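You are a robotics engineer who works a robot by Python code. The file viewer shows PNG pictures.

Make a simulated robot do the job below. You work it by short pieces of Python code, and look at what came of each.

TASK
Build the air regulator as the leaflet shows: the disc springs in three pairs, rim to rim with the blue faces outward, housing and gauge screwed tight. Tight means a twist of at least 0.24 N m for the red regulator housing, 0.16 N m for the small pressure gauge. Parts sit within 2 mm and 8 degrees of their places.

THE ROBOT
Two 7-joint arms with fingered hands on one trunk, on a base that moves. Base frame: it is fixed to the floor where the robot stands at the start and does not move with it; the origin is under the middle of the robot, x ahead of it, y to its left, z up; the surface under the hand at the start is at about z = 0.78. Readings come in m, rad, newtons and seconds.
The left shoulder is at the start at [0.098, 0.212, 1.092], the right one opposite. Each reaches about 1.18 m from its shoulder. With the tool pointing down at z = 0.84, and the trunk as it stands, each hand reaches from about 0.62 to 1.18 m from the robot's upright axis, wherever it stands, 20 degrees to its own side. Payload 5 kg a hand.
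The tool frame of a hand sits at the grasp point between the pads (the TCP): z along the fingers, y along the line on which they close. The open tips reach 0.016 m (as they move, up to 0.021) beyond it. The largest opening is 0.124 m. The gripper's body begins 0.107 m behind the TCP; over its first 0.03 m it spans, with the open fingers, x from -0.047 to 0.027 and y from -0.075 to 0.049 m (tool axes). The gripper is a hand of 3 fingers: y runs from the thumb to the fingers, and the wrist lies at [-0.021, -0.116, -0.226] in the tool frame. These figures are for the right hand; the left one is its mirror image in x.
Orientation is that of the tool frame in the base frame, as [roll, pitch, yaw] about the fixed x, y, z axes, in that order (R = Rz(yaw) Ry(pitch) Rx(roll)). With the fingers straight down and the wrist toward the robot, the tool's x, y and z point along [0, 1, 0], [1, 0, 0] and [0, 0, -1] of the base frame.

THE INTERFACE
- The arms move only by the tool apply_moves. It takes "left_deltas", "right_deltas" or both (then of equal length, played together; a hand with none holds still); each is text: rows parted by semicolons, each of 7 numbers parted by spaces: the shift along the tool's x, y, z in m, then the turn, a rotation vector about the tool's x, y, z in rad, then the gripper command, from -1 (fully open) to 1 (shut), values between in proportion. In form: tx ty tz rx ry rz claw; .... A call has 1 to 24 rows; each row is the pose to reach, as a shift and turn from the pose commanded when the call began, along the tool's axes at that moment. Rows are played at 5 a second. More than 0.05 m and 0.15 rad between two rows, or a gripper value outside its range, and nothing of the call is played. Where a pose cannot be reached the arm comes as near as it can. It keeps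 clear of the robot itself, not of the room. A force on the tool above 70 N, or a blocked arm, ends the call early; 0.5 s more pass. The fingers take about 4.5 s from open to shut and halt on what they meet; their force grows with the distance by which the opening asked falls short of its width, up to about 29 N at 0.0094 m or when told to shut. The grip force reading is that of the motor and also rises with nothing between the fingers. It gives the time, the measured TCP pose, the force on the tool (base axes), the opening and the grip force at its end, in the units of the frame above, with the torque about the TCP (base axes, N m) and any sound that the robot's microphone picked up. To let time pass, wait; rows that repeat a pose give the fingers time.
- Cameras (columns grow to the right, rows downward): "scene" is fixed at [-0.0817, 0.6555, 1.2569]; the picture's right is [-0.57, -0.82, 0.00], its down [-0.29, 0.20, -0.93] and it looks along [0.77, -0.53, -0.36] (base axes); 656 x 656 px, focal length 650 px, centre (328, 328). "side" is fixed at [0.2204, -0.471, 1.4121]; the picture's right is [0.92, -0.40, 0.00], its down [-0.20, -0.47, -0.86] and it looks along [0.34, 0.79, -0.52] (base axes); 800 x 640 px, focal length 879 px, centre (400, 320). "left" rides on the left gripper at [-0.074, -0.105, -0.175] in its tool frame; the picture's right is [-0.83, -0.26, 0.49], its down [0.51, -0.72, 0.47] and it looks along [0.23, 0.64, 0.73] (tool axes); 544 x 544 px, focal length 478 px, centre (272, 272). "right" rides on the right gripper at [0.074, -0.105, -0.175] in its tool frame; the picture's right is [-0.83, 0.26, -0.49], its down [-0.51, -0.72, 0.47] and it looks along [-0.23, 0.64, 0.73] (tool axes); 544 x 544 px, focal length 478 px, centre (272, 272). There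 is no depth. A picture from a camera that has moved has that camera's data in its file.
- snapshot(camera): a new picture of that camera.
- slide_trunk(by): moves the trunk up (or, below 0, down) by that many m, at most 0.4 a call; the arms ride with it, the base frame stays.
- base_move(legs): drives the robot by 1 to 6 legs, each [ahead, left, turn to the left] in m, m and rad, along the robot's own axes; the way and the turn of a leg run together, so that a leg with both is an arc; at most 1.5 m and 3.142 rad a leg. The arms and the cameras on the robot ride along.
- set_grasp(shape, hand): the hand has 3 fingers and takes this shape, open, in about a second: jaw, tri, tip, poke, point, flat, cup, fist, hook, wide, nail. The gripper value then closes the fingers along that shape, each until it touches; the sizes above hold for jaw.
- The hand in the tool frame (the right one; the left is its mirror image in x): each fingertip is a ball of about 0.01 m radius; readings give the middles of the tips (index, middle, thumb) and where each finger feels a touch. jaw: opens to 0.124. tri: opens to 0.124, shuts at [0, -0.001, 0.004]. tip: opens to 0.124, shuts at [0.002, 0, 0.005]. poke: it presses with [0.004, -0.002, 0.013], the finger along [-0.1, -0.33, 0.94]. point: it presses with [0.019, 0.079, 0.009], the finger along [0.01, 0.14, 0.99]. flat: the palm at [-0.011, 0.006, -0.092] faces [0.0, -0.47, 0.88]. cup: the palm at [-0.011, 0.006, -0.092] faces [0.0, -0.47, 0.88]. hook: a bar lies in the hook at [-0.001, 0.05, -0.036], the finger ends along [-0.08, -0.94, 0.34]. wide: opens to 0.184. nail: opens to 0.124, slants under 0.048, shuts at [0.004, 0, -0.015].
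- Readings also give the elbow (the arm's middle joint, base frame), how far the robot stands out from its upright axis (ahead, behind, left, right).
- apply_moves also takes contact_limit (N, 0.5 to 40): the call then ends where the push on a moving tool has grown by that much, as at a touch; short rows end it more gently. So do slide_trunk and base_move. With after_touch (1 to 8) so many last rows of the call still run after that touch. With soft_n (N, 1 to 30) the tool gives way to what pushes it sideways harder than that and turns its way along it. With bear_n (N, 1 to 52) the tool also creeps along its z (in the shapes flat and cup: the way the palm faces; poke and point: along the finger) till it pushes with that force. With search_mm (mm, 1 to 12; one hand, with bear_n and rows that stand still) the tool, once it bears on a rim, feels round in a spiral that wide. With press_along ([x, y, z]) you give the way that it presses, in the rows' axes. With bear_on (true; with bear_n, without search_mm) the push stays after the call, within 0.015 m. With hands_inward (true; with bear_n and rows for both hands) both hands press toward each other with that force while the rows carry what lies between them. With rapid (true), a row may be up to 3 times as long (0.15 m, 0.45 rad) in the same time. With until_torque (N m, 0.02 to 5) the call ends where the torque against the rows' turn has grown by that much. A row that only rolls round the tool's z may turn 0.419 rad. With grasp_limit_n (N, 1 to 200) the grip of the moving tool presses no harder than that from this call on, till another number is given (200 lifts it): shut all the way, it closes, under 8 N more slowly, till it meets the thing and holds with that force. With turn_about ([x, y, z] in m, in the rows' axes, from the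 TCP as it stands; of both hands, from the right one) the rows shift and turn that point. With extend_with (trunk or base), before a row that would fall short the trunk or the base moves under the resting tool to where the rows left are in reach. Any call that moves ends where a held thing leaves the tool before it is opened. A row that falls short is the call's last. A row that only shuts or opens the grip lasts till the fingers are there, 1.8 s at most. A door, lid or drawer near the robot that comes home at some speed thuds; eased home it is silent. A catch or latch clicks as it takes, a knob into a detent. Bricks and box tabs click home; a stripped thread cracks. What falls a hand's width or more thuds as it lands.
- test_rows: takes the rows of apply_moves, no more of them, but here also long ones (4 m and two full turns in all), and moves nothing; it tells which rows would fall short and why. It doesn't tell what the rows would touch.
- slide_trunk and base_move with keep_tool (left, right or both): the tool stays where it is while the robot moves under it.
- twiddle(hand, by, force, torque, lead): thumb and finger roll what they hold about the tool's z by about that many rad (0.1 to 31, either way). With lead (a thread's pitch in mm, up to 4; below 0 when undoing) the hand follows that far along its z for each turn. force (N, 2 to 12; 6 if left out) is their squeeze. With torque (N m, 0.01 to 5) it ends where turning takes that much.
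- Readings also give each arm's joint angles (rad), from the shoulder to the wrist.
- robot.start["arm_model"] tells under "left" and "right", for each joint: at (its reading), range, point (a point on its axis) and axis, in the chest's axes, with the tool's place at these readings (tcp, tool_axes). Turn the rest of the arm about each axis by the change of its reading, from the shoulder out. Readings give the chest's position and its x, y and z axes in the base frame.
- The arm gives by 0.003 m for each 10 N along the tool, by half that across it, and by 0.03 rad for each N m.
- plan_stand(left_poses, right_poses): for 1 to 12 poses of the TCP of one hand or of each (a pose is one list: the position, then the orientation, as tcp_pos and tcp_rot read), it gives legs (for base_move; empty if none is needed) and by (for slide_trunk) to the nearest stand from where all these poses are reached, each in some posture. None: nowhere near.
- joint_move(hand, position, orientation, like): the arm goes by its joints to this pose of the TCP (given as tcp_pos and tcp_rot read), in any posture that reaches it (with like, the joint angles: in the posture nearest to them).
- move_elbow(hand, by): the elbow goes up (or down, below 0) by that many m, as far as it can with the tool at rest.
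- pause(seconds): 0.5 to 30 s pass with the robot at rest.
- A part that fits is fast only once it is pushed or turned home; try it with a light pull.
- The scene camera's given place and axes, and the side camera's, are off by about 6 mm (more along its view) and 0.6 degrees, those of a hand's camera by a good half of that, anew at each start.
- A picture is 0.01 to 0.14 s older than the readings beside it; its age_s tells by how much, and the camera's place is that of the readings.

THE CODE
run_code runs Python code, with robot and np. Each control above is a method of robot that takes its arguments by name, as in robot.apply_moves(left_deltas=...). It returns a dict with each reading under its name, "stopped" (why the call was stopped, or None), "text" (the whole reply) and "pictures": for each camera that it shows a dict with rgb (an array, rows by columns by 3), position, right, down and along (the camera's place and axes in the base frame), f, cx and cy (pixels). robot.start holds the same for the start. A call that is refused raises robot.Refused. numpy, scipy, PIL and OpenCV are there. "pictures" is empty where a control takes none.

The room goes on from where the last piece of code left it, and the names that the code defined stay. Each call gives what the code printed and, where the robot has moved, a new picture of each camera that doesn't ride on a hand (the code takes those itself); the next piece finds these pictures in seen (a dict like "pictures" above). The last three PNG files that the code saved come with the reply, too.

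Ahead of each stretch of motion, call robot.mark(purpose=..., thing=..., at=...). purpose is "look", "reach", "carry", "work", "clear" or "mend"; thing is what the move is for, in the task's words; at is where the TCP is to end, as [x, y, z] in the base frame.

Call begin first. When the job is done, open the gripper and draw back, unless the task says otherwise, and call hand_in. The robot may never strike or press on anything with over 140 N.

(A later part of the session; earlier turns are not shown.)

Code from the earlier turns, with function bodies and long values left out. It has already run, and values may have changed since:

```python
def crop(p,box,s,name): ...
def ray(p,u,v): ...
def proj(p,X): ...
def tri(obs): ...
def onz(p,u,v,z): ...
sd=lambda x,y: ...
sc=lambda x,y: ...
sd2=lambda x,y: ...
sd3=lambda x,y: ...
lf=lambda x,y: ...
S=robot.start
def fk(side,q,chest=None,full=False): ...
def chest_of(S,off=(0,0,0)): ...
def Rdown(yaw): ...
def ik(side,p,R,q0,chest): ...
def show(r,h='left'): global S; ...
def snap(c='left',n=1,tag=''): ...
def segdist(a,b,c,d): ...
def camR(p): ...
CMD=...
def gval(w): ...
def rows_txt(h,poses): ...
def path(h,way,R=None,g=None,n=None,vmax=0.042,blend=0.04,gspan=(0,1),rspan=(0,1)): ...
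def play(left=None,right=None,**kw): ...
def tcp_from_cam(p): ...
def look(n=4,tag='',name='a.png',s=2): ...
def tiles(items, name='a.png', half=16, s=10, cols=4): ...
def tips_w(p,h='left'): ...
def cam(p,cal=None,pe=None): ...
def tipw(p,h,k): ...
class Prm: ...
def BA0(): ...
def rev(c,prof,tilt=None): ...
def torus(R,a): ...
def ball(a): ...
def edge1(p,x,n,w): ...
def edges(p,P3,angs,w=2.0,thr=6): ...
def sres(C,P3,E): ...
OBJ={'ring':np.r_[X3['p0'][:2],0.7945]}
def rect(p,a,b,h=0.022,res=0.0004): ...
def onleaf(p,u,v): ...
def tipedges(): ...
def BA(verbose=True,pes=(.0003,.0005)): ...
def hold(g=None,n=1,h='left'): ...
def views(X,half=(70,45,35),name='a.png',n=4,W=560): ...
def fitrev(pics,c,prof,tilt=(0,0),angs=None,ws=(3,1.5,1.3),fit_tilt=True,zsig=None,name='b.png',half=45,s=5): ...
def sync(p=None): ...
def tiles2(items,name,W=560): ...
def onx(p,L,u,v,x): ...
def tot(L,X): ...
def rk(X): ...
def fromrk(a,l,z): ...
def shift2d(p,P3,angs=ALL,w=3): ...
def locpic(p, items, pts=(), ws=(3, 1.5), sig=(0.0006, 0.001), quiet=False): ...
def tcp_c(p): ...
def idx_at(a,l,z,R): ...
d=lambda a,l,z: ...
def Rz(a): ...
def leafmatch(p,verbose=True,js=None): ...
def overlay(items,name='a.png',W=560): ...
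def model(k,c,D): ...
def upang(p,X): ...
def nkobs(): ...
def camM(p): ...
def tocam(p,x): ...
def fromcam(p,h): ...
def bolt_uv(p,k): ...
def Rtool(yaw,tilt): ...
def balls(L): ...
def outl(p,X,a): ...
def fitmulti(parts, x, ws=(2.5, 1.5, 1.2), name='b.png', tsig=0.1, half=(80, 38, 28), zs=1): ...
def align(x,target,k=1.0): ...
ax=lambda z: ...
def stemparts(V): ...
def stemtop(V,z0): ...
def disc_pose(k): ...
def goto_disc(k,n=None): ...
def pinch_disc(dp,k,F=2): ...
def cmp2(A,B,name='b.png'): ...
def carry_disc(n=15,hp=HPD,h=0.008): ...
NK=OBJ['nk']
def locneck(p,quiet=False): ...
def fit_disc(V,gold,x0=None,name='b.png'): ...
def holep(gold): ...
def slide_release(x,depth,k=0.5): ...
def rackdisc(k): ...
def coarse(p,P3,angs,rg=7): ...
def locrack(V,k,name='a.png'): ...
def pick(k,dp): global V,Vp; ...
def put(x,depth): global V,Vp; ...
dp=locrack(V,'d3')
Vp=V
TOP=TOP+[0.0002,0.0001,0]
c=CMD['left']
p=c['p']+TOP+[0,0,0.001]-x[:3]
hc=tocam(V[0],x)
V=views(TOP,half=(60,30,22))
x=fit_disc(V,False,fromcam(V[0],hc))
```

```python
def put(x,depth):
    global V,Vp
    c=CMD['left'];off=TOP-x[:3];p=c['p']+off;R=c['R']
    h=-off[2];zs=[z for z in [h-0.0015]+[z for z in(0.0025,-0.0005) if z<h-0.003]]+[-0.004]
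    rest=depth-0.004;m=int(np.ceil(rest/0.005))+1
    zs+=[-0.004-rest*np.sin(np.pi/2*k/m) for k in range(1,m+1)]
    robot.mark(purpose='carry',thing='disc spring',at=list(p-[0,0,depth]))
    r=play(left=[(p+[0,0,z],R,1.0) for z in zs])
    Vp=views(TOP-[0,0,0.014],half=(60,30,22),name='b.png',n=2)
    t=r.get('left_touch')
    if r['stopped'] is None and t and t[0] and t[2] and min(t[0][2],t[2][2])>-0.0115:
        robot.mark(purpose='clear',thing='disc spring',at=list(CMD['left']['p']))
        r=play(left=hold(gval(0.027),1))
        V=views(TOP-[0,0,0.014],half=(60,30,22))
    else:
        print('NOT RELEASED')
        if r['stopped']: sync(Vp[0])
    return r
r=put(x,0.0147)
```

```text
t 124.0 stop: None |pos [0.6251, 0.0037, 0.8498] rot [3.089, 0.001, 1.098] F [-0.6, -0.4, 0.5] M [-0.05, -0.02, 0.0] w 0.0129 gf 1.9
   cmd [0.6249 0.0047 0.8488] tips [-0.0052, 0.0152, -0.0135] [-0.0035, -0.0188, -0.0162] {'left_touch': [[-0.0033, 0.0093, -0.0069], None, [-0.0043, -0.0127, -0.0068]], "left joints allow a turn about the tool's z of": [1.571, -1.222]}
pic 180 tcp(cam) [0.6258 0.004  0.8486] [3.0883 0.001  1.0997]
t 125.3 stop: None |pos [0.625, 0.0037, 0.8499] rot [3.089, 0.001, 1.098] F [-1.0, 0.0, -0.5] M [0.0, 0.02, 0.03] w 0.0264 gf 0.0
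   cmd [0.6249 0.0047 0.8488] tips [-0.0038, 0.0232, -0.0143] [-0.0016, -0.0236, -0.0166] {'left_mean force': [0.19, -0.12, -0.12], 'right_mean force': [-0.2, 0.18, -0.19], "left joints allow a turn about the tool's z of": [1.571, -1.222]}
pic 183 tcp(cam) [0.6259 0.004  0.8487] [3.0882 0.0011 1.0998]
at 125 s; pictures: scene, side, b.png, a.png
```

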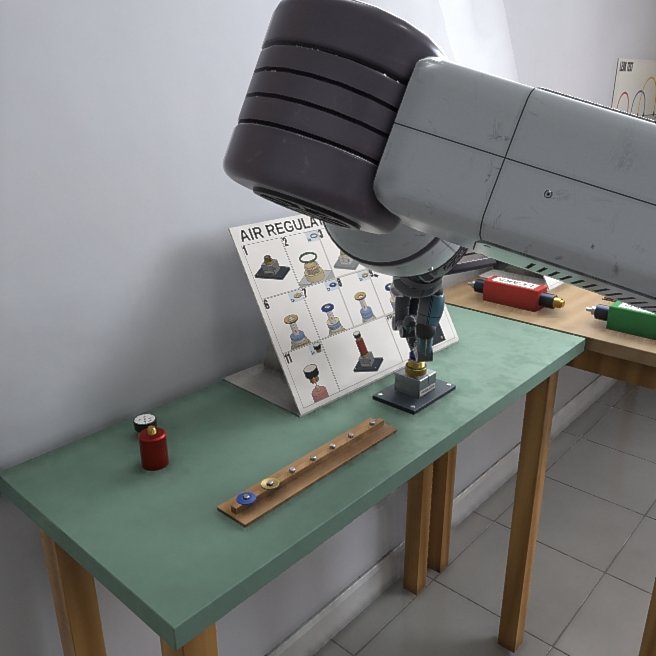

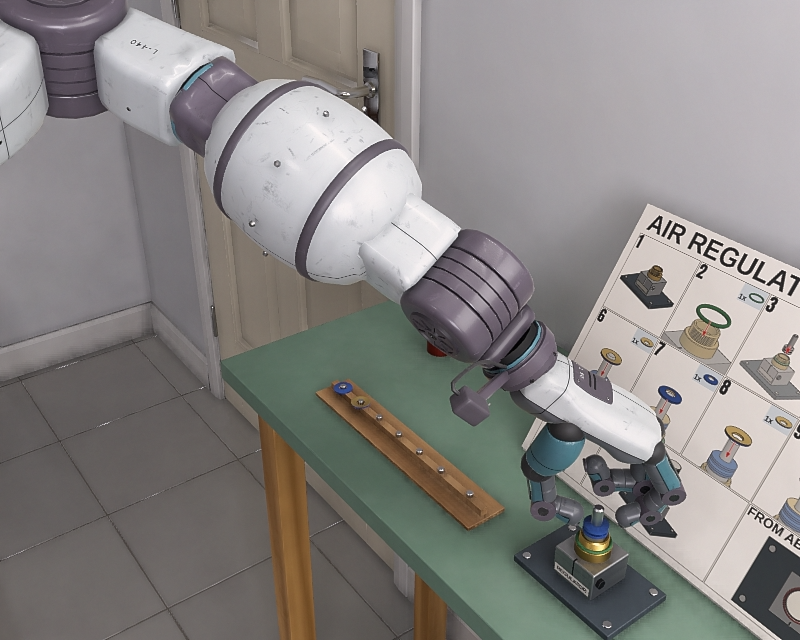

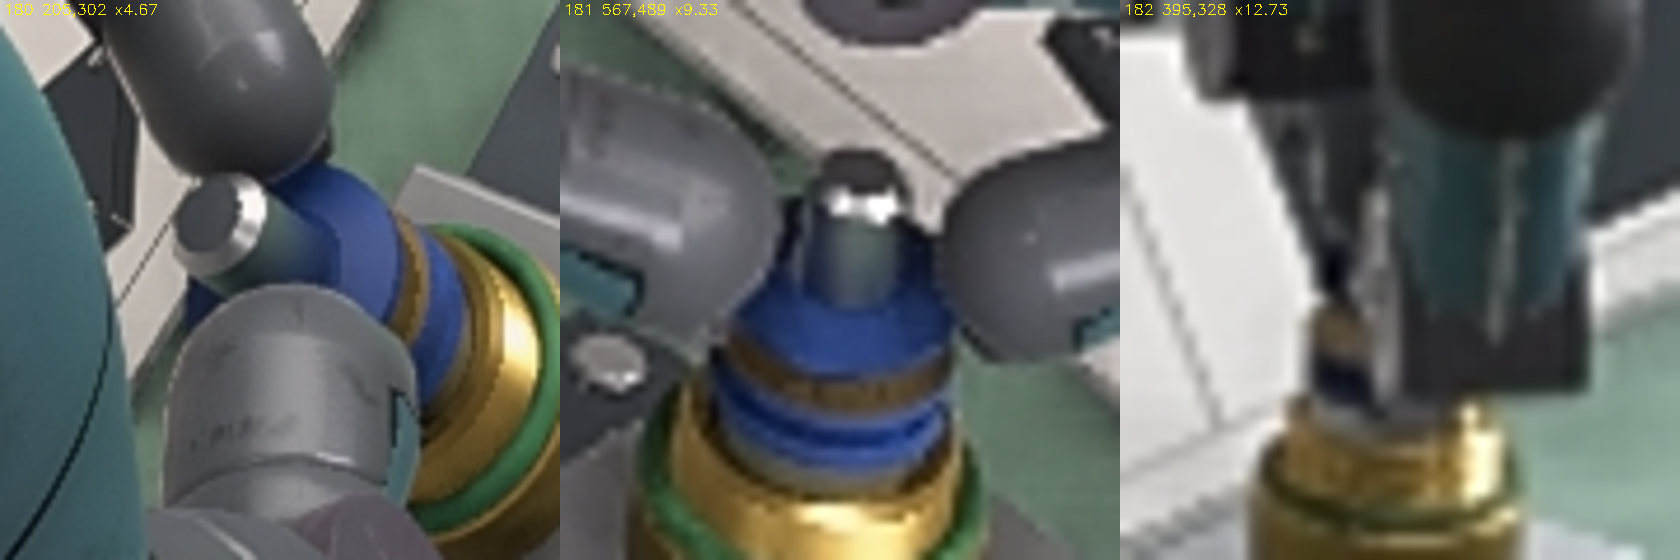

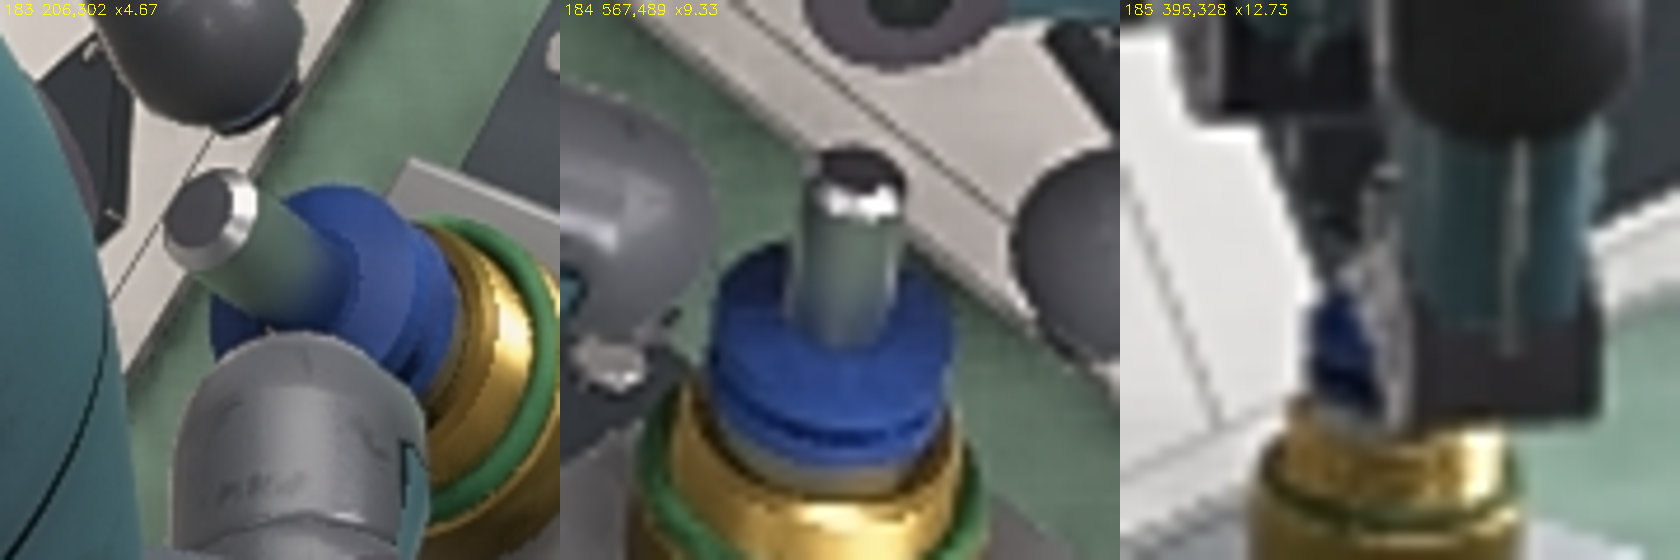

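```python
ERRK=np.array([0.0018,-0.0009,0.0007]);TOP=TOP-[0.0001,0,0]
r=goto_disc('d5',18)
V=views(OBJ['d5']+[0,0,0.003],half=(70,35,26));dp=locrack(V,'d5');print(dp*1000,S['left_elbow'])
```

```text
t 129.3 stop: None |pos [0.5194, 0.3331, 0.7872] rot [3.089, 0.001, 1.798] F [-0.1, 0.2, -0.2] M [0.02, 0.0, 0.0] w 0.0265 gf 0.1
   cmd [0.5199 0.3353 0.7868] tips [-0.0038, 0.0232, -0.0143] [-0.0016, -0.0236, -0.0166] {"left joints allow a turn about the tool's z of": [3.84, -1.92]}
pic 186 tcp(cam) [0.5203 0.3346 0.7864] [3.0898 0.002  1.8001]
shift [2.5 1.5] 0 disc in tool [-4.8234 -1.78   -7.9532] err [ 1.0508 -0.2409  0.6921]
[ 0.6953 -0.6833 -0.0181] [0.0466, 0.572, 1.1369]
at 129 s; pictures: scene, side, a.png
```

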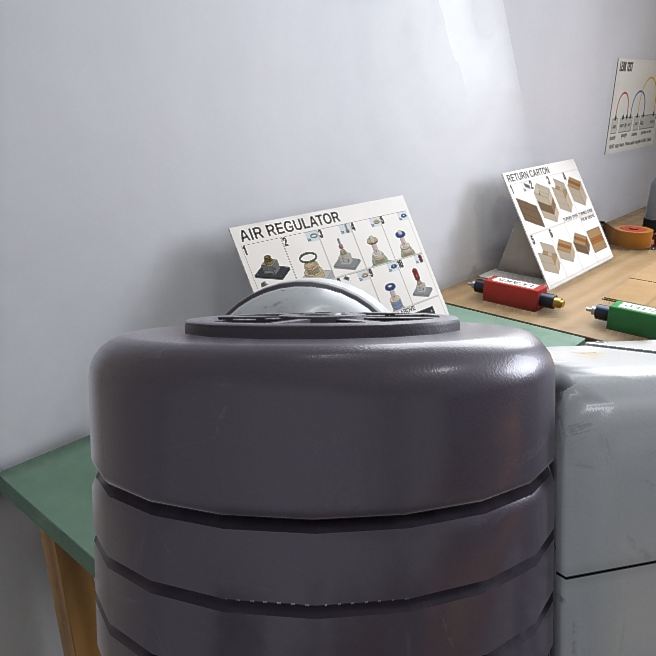

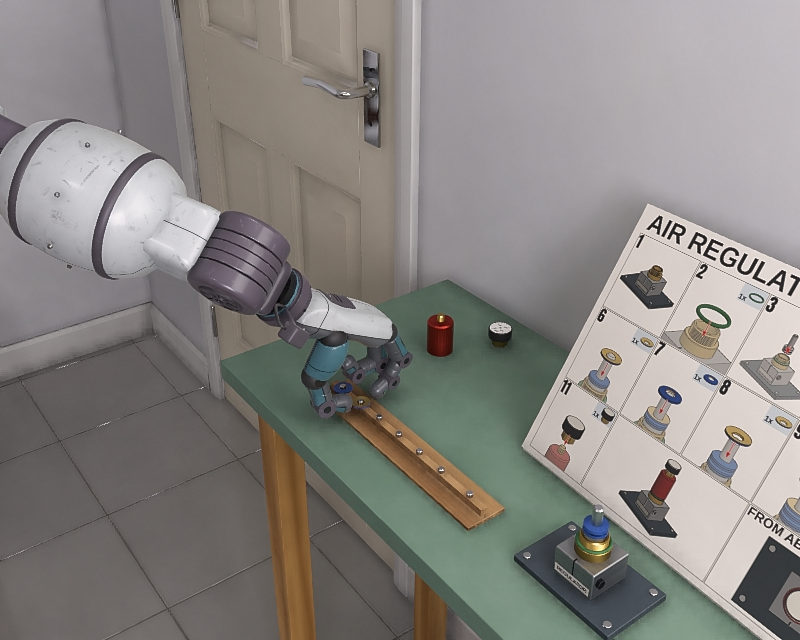

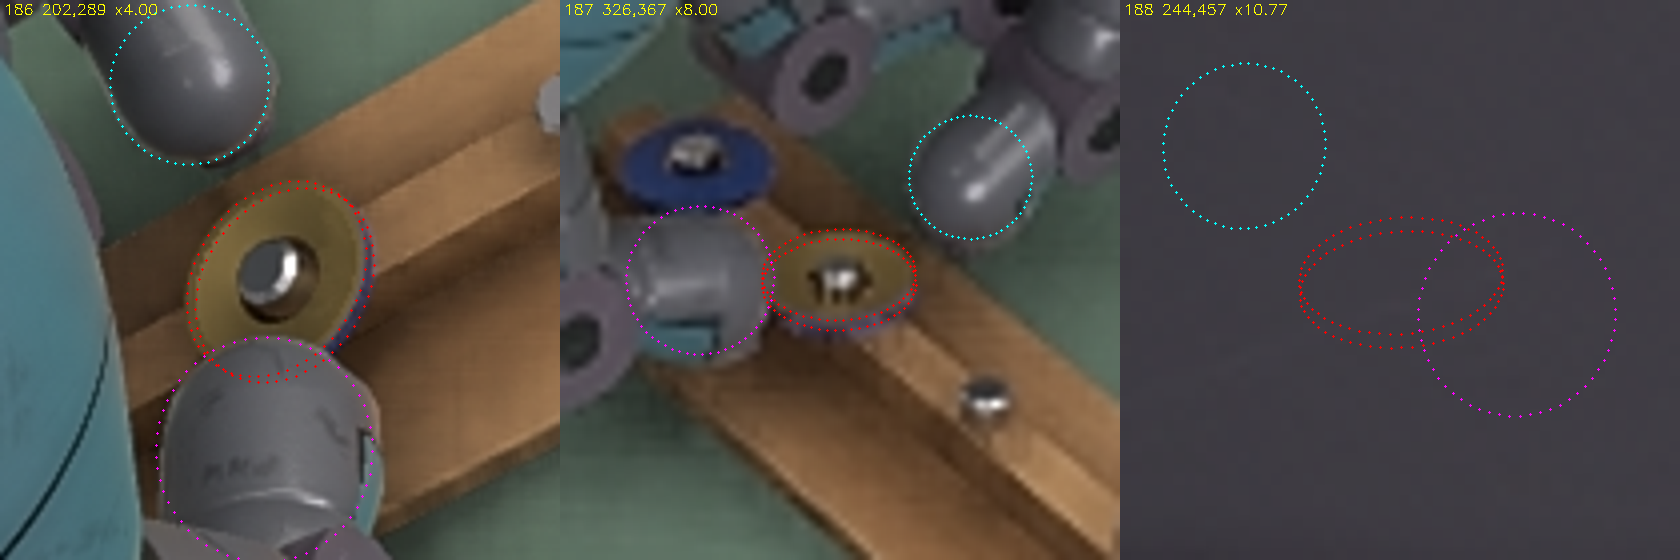

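```python
r=pick('d5',dp*0.8+[0,0,-0.0002])
```

```text
t 130.8 stop: None |pos [0.5201, 0.3333, 0.7892] rot [3.087, 0.001, 1.799] F [-0.6, 0.8, 2.5] M [0.0, 0.01, -0.02] w 0.0136 gf 1.7
   cmd [0.5204 0.3347 0.7865] tips [-0.0045, 0.0148, -0.014] [-0.0032, -0.0207, -0.0161] {'left_touch': [[-0.0027, 0.0093, -0.0068], None, [-0.0038, -0.0137, -0.0088]], "left joints allow a turn about the tool's z of": [3.84, -1.92]}
pic 189 tcp(cam) [0.5208 0.3343 0.7878] [3.0865 0.0017 1.7978]
t 132.5 stop: None |pos [0.5212, 0.3323, 0.8011] rot [3.087, 0.001, 1.799] F [0.6, 0.5, -0.6] M [0.03, -0.02, 0.0] w 0.0131 gf 2.1
   cmd [0.5204 0.3347 0.7985] tips [-0.0045, 0.0148, -0.014] [-0.0032, -0.0207, -0.0161] {'left_touch': [[-0.0026, 0.0082, -0.0069], None, [-0.0053, -0.014, -0.0072]], "left joints allow a turn about the tool's z of": [3.84, -1.92]}
pic 192 tcp(cam) [0.5204 0.3339 0.7987] [3.0905 0.0017 1.7998]
at 132 s; pictures: scene, side, b.png, a.png
```

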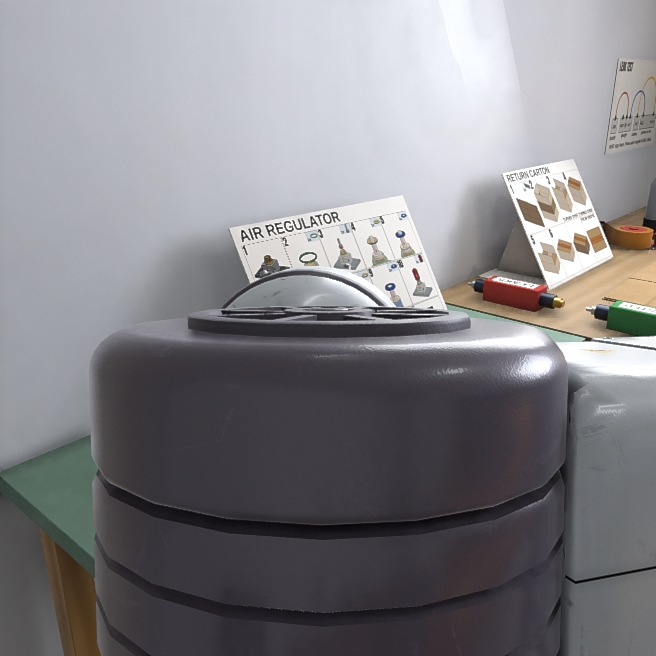

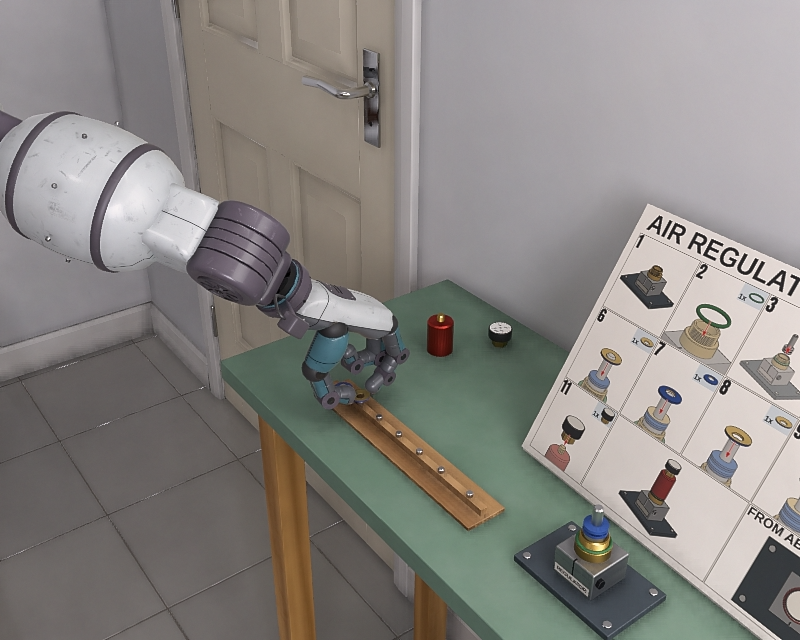

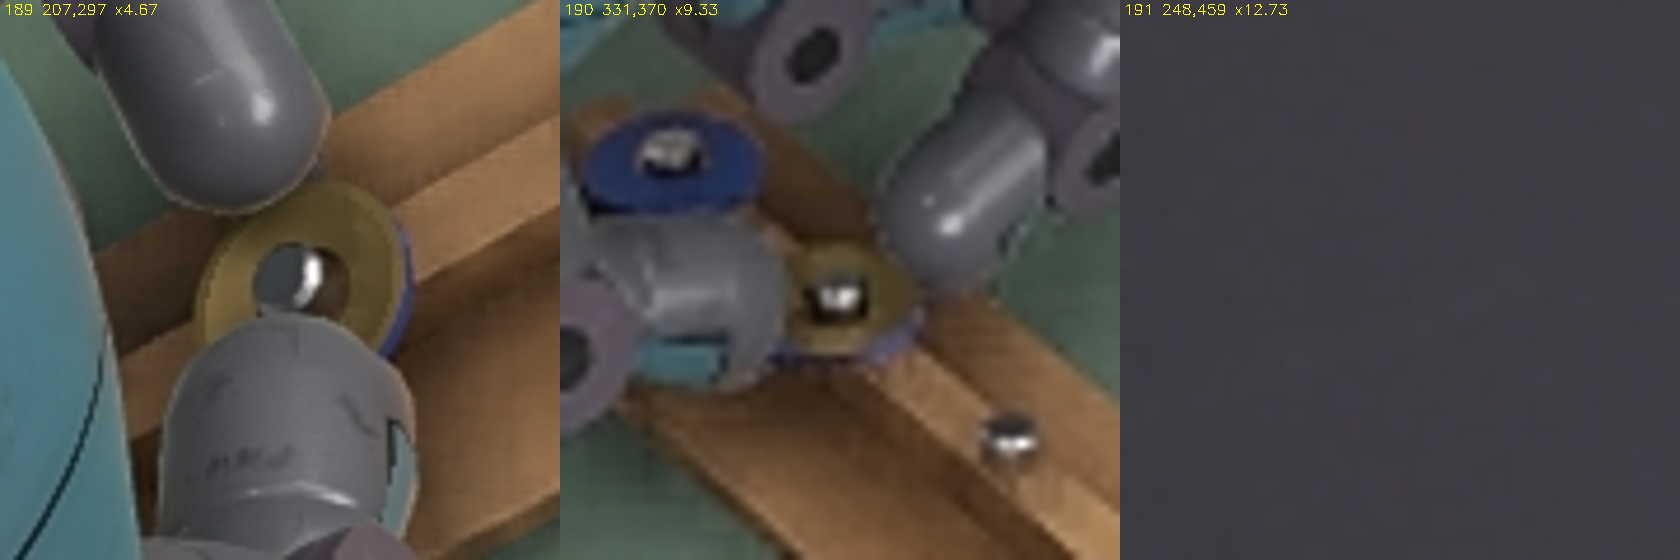

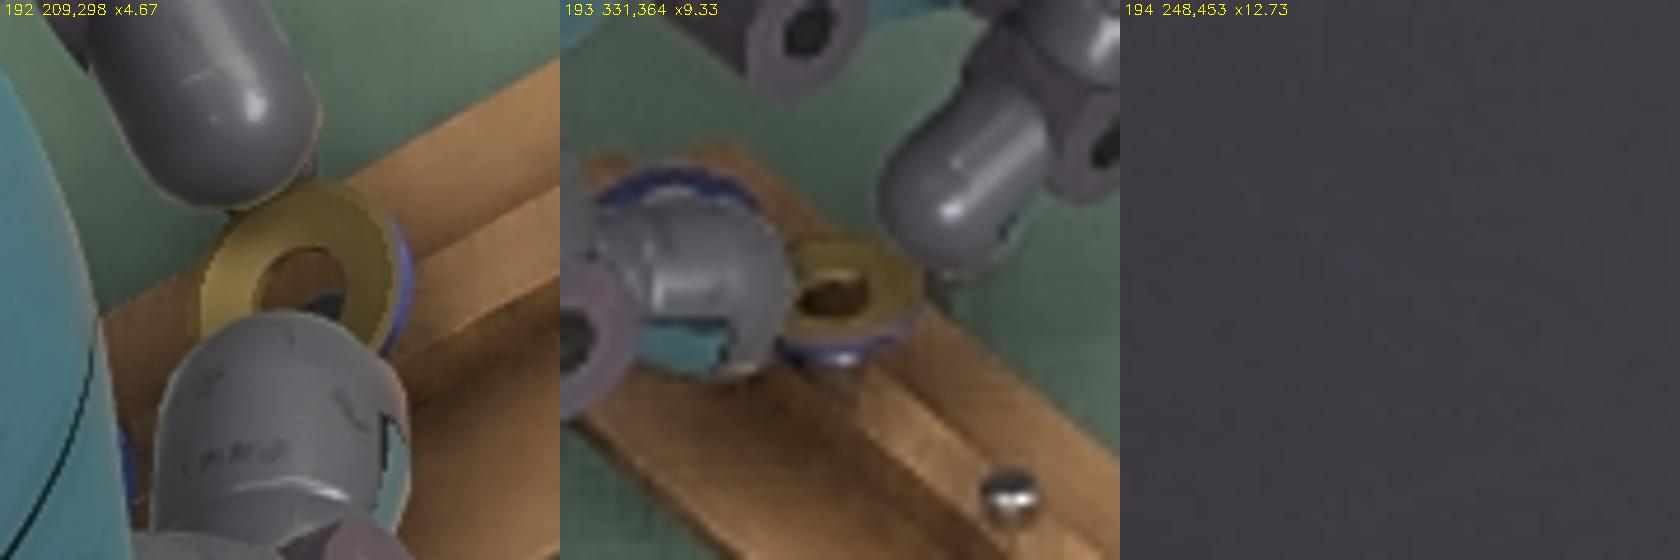

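```python
r=carry_disc(19,np.array([-0.004,-0.0028,-0.007]),0.007); V=views(TOP,half=(60,30,22));locneck(V[0]);x=fit_disc(V,True)
```

```text
t 136.6 stop: None |pos [0.6268, 0.0052, 0.8717] rot [3.082, 0.003, 1.098] F [0.1, 0.0, -0.5] M [0.01, -0.02, 0.0] w 0.013 gf 2.2
   cmd [0.626  0.006  0.8712] tips [-0.0045, 0.0148, -0.014] [-0.0032, -0.0207, -0.0161] {'left_touch': [[-0.003, 0.0083, -0.0067], None, [-0.0055, -0.0141, -0.0069]], "left joints allow a turn about the tool's z of": [1.571, -1.222]}
pic 195 tcp(cam) [0.6262 0.0054 0.8709] [3.0828 0.0028 1.099 ]
pose corr 195 [ 1.1959  0.6536  0.0281 -0.1327  0.3834 -0.2004] med 0.24
disc-top [0.1271 0.1656 6.9653] tilt [-2.3208  1.6945] in tool [-4.1    -2.5746 -7.2183] n [23, 16, 19, 22] med 0.24 err [ 1.3669  0.0305 -0.3834]
at 137 s; pictures: scene, side, a.png, b.png
```

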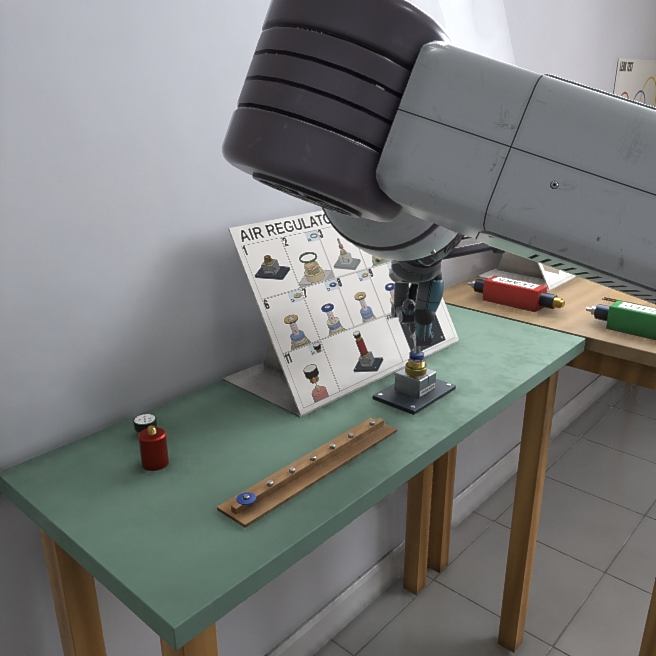

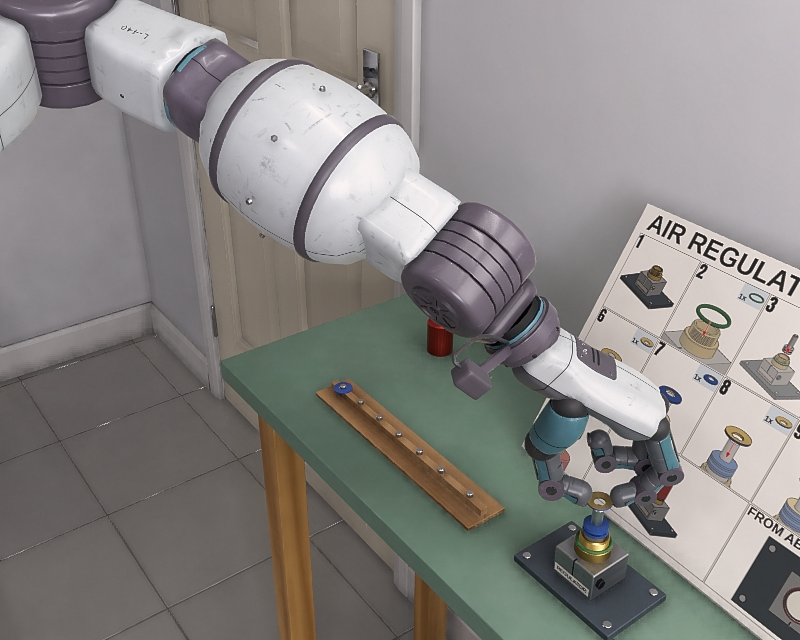

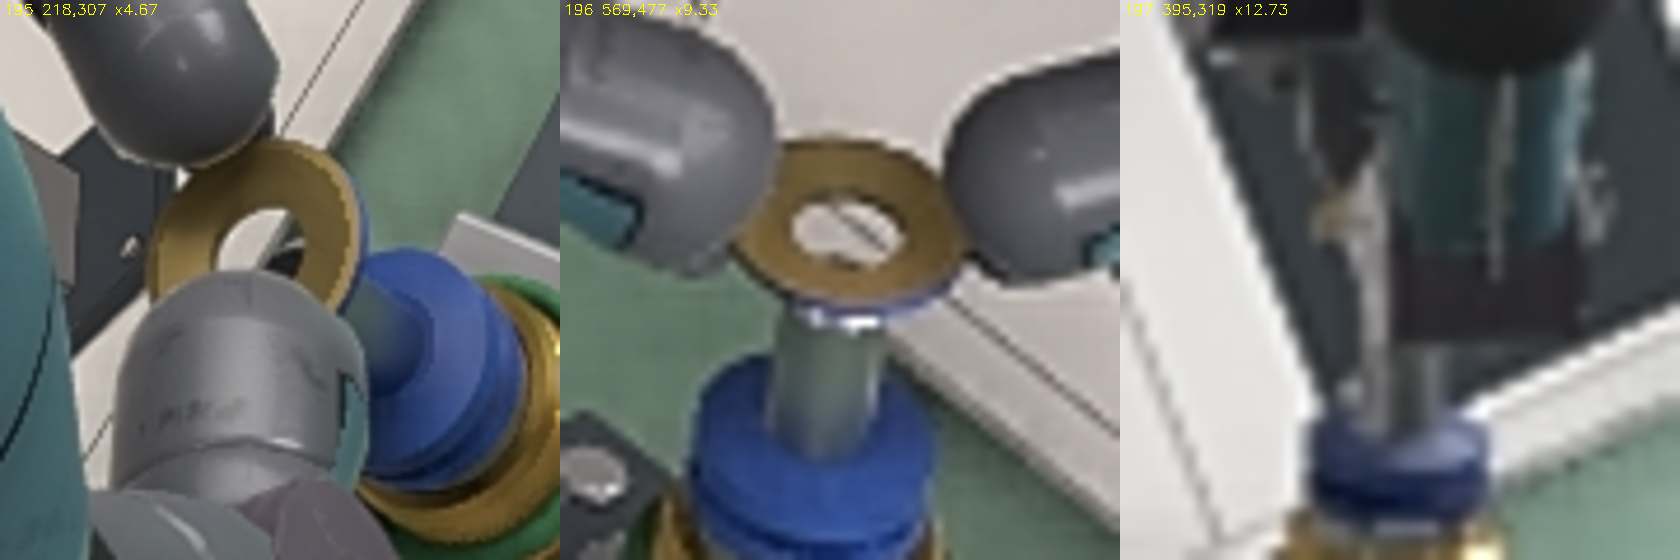

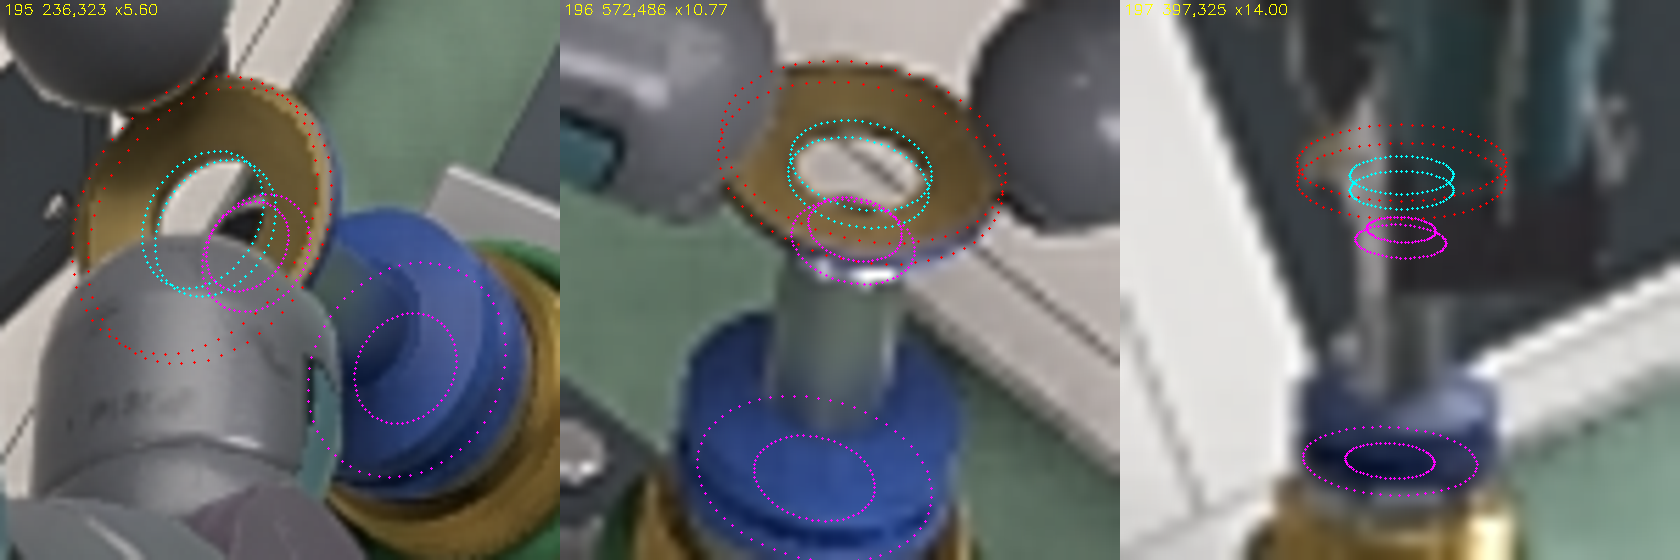

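```python
r=put(x,0.0123); V=views(NK+[0,0,0.015],half=(60,30,22))
```

```text
t 138.2 stop: None |pos [0.6267, 0.0051, 0.8543] rot [3.081, 0.002, 1.099] F [0.2, -0.2, -0.1] M [0.0, -0.03, -0.02] w 0.013 gf 2.0
   cmd [0.6259 0.0058 0.852 ] tips [-0.0045, 0.0148, -0.014] [-0.0032, -0.0207, -0.0161] {'left_touch': [[-0.0023, 0.0082, -0.0069], None, [-0.0052, -0.014, -0.0067]], "left joints allow a turn about the tool's z of": [1.571, -1.222]}
pic 198 tcp(cam) [0.6264 0.0052 0.8529] [3.0826 0.0026 1.0977]
t 139.5 stop: None |pos [0.6267, 0.0051, 0.8544] rot [3.083, 0.0, 1.097] F [-0.1, -0.5, 0.9] M [0.0, 0.02, 0.01] w 0.0273 gf 0.1
   cmd [0.6259 0.0058 0.852 ] tips [-0.0042, 0.0242, -0.014] [-0.003, -0.0248, -0.0154] {'left_mean force': [0.21, 0.02, 0.25], 'right_mean force': [-0.16, -0.27, -0.02], "left joints allow a turn about the tool's z of": [1.571, -1.222]}
pic 201 tcp(cam) [0.6265 0.0052 0.8529] [3.0824 0.0024 1.0976]
pic 204 tcp(cam) [0.6265 0.0052 0.8529] [3.0824 0.0024 1.0976]
at 140 s; pictures: scene, side, b.png, a.png
```

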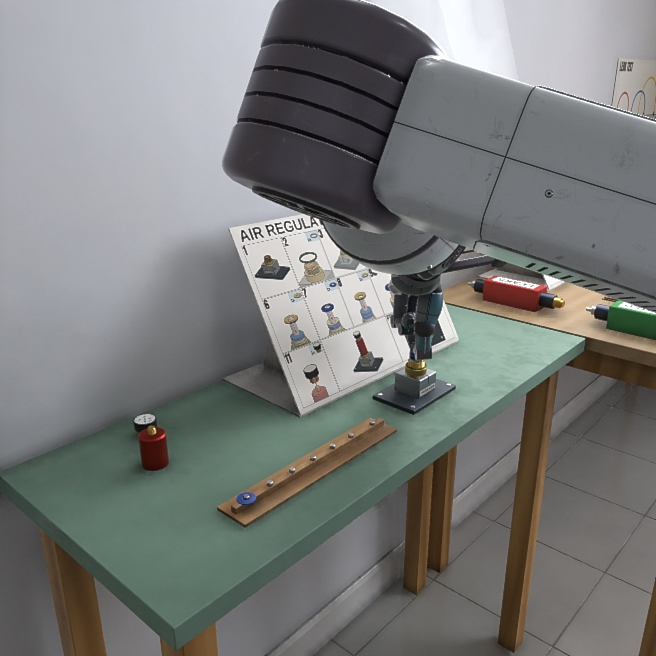

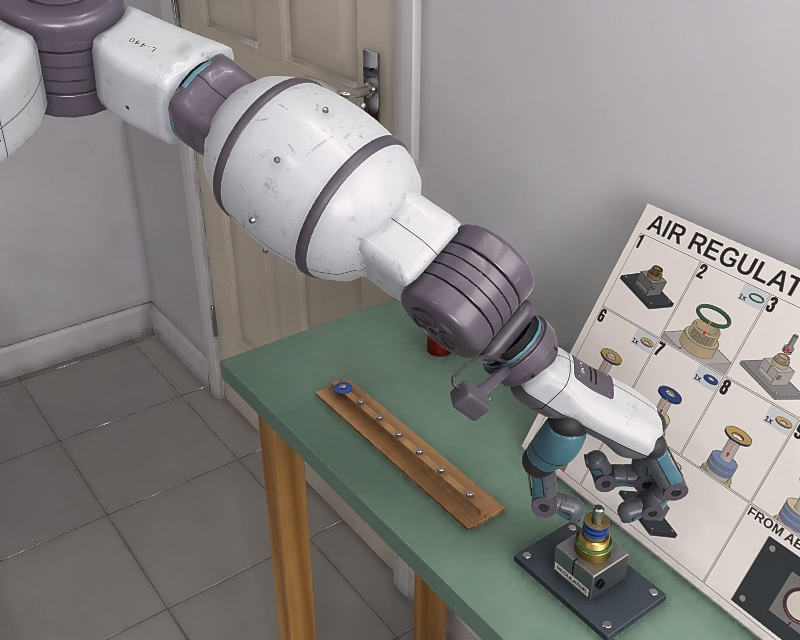

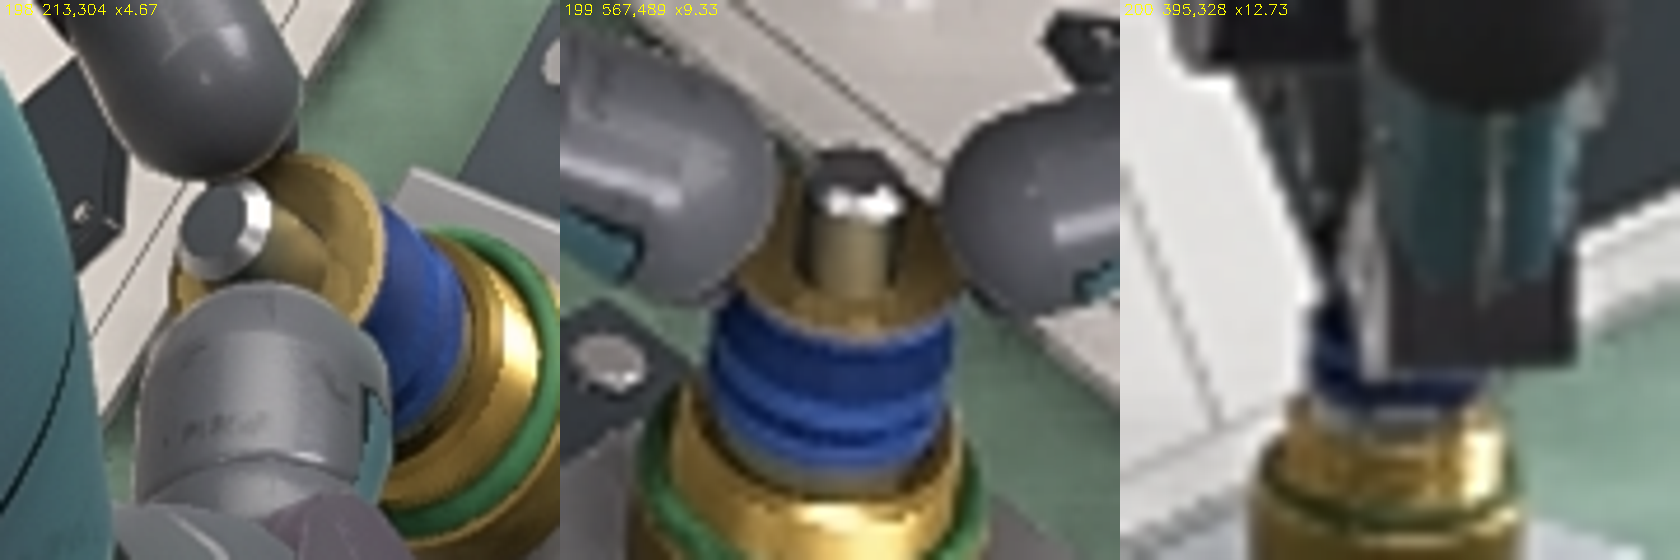

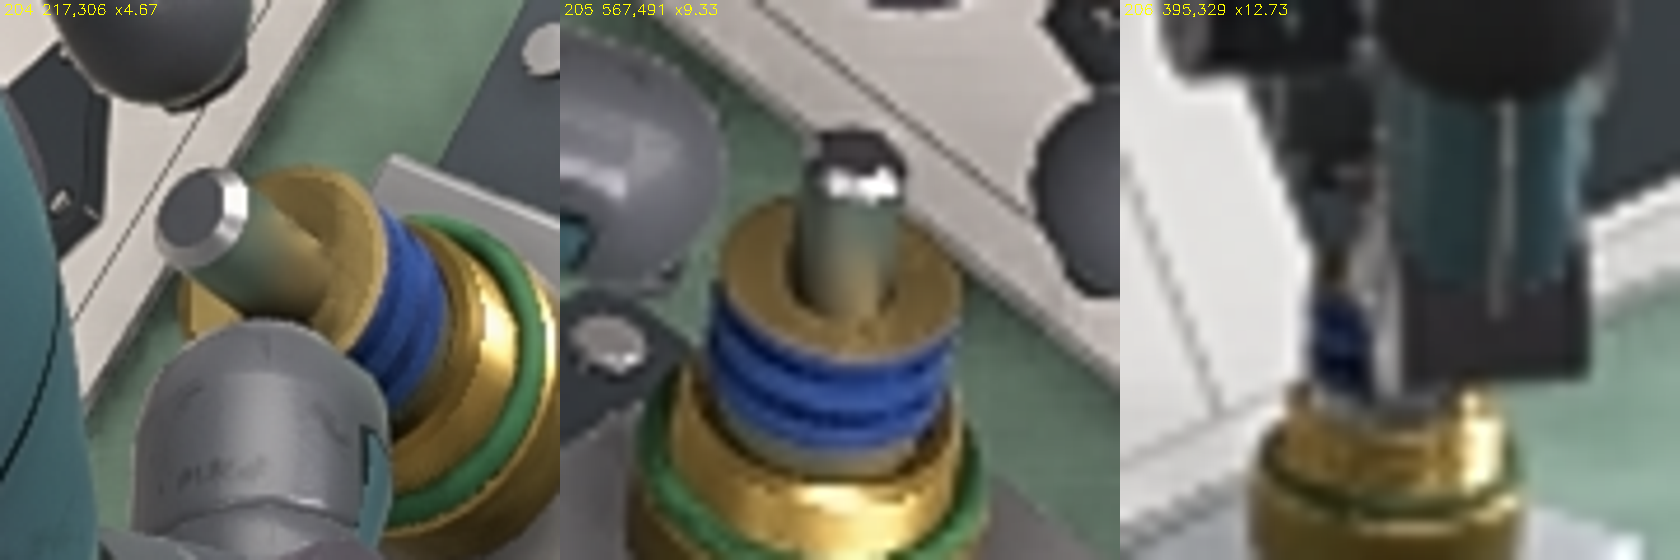

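```python
r=goto_disc('d6',19); V=views(OBJ['d6']+[0,0,.003],half=(70,35,26)); dp=locrack(V,'d6'); V6=V
from PIL import Image
Image.fromarray(V[0]['rgb']).resize((1088,1088),Image.LANCZOS).save('c.png')
```

```text
t 143.7 stop: None |pos [0.5117, 0.371, 0.7867] rot [3.09, -0.001, 1.8] F [0.3, -0.2, 0.0] M [-0.03, 0.01, -0.01] w 0.0271 gf 0.1
   cmd [0.5112 0.3726 0.785 ] tips [-0.0042, 0.0242, -0.014] [-0.0026, -0.0242, -0.0162] {"left joints allow a turn about the tool's z of": [3.665, -2.094]}
pic 207 tcp(cam) [0.5115 0.3726 0.7846] [ 3.0898 -0.0007  1.8016]
shift [1. 0.] 0 disc in tool [-4.8754 -1.5083 -8.0395] err [ 0.7617 -0.2315  0.6027]
at 144 s; pictures: scene, side, a.png, c.png
```

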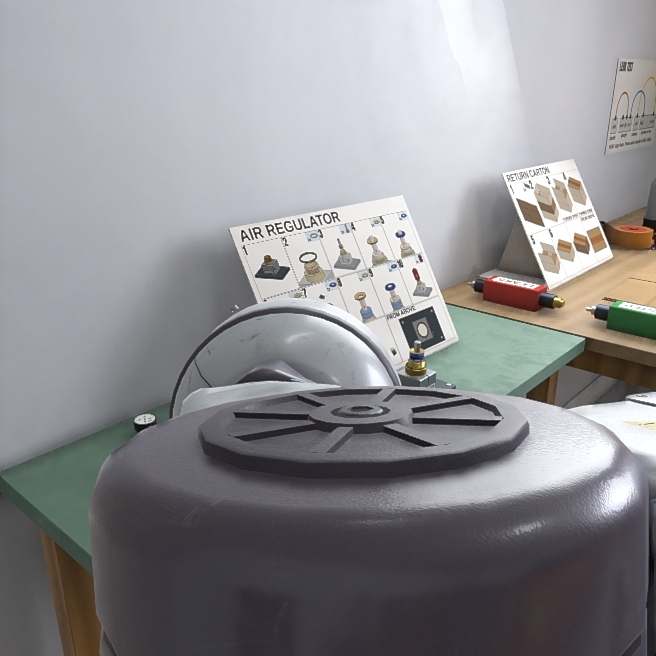

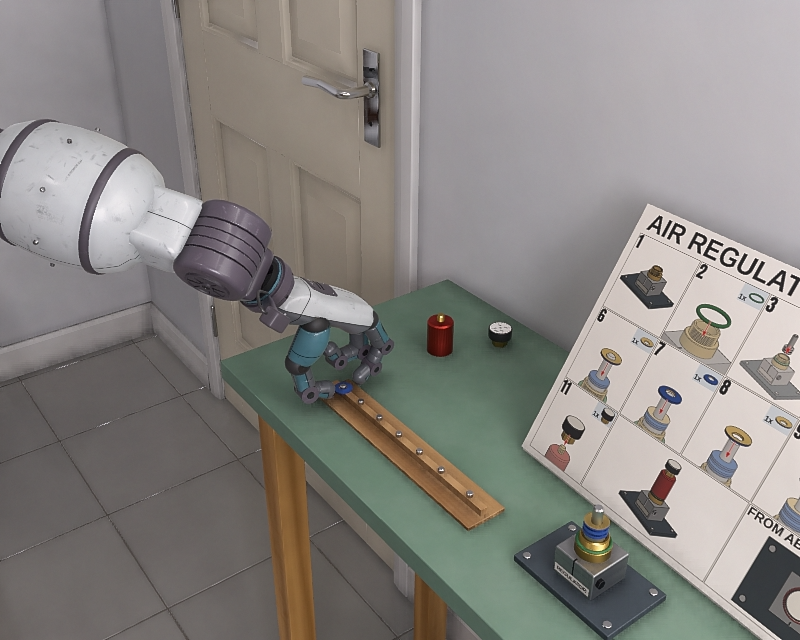

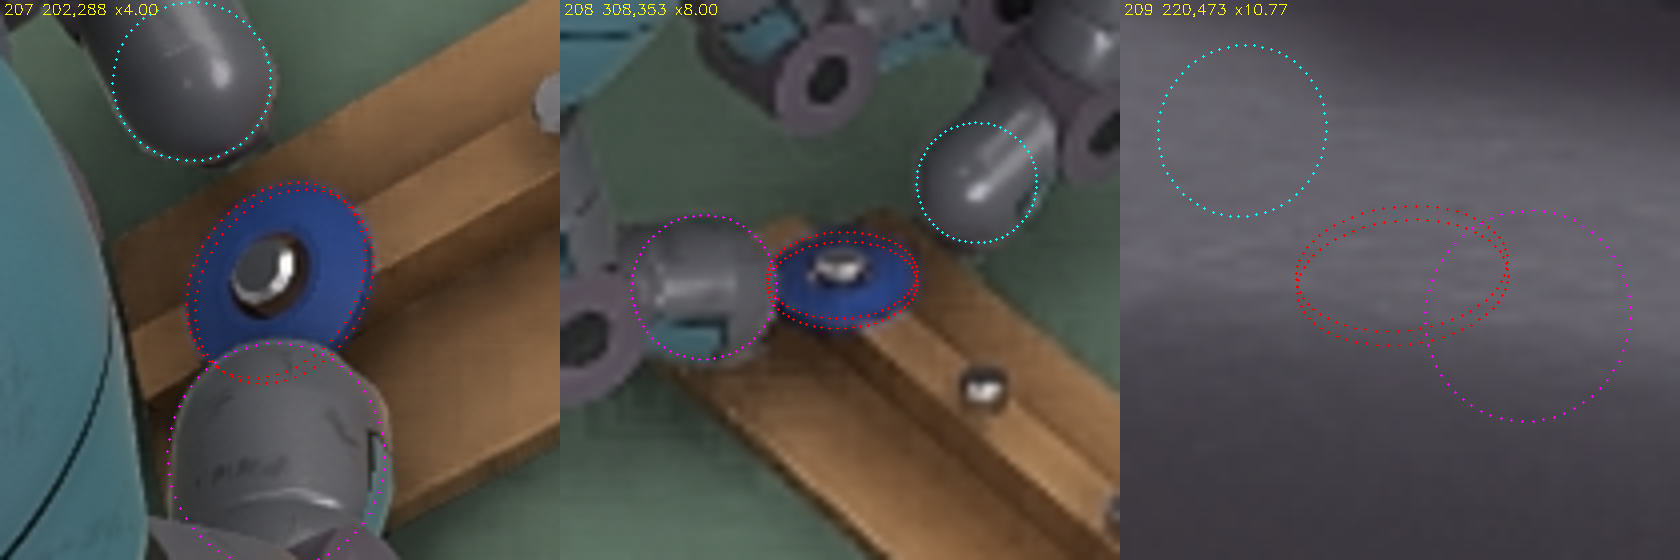

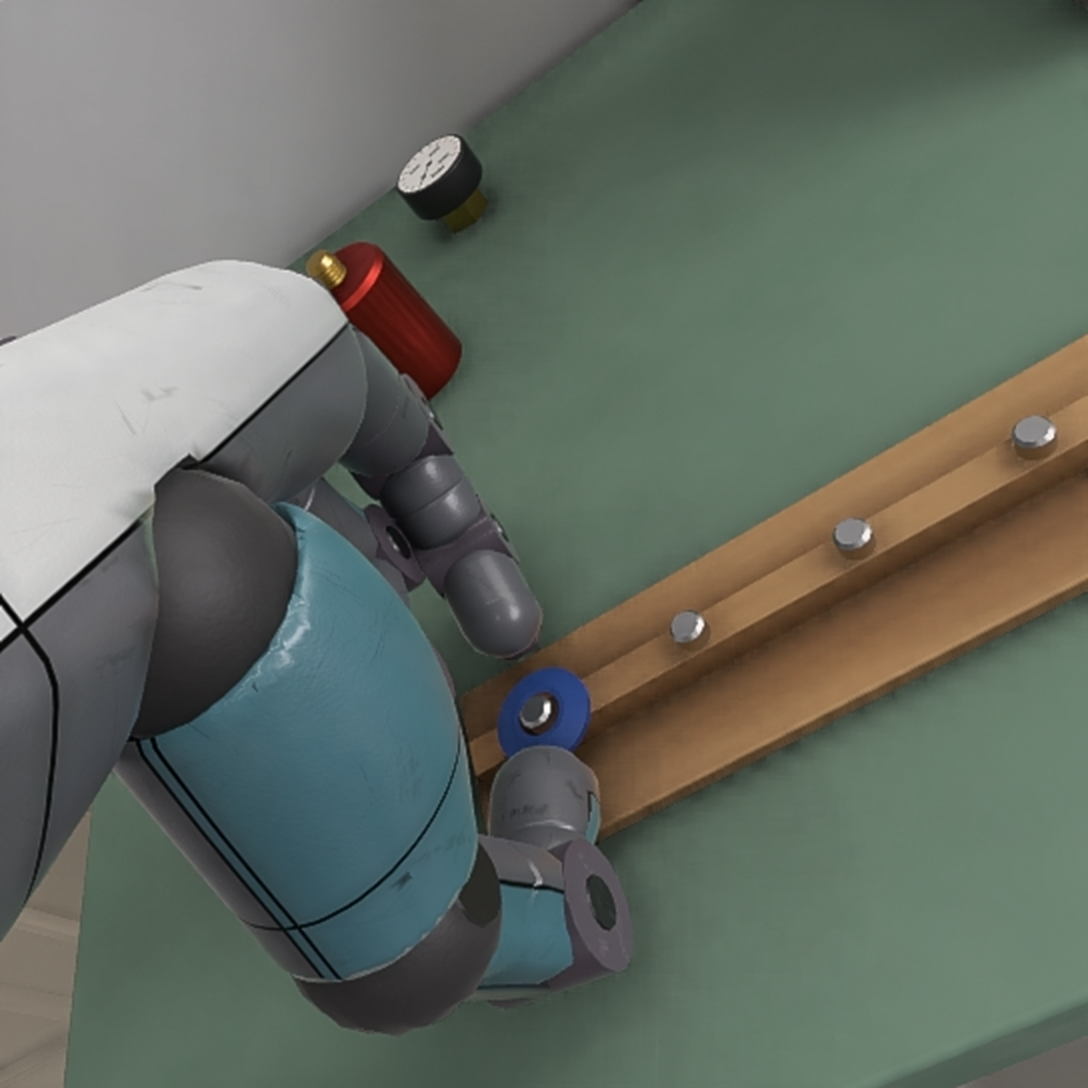

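```python
print(dp*1000); r=pick('d6',dp*0.8)
```

```text
[ 0.968  -0.6718  0.0797]
t 145.0 stop: None |pos [0.5122, 0.3709, 0.787] rot [3.088, 0.001, 1.801] F [-0.1, 0.4, 0.9] M [-0.02, -0.01, 0.0] w 0.0148 gf 2.4
   cmd [0.512  0.3721 0.785 ] tips [-0.0057, 0.0151, -0.0143] [-0.0027, -0.0207, -0.017] {'left_touch': [[-0.0025, 0.0091, -0.0083], None, [-0.0036, -0.0131, -0.0088]], "left joints allow a turn about the tool's z of": [3.665, -2.094]}
pic 210 tcp(cam) [0.5122 0.3712 0.7862] [3.0901 0.0002 1.8023]
t 146.7 stop: None |pos [0.5121, 0.3689, 0.8001] rot [3.088, 0.001, 1.801] F [-0.7, 0.0, -0.3] M [-0.03, 0.02, -0.01] w 0.0146 gf 2.4
   cmd [0.512  0.3721 0.797 ] tips [-0.005, 0.0153, -0.0151] [-0.0031, -0.0196, -0.0172] {'left_touch': [[-0.0024, 0.0083, -0.0073], None, [-0.0044, -0.0144, -0.008]], "left joints allow a turn about the tool's z of": [3.665, -2.094]}
pic 213 tcp(cam) [0.5113 0.3715 0.7987] [3.0906 0.0004 1.8017]
at 147 s; pictures: scene, side, b.png, a.png
```

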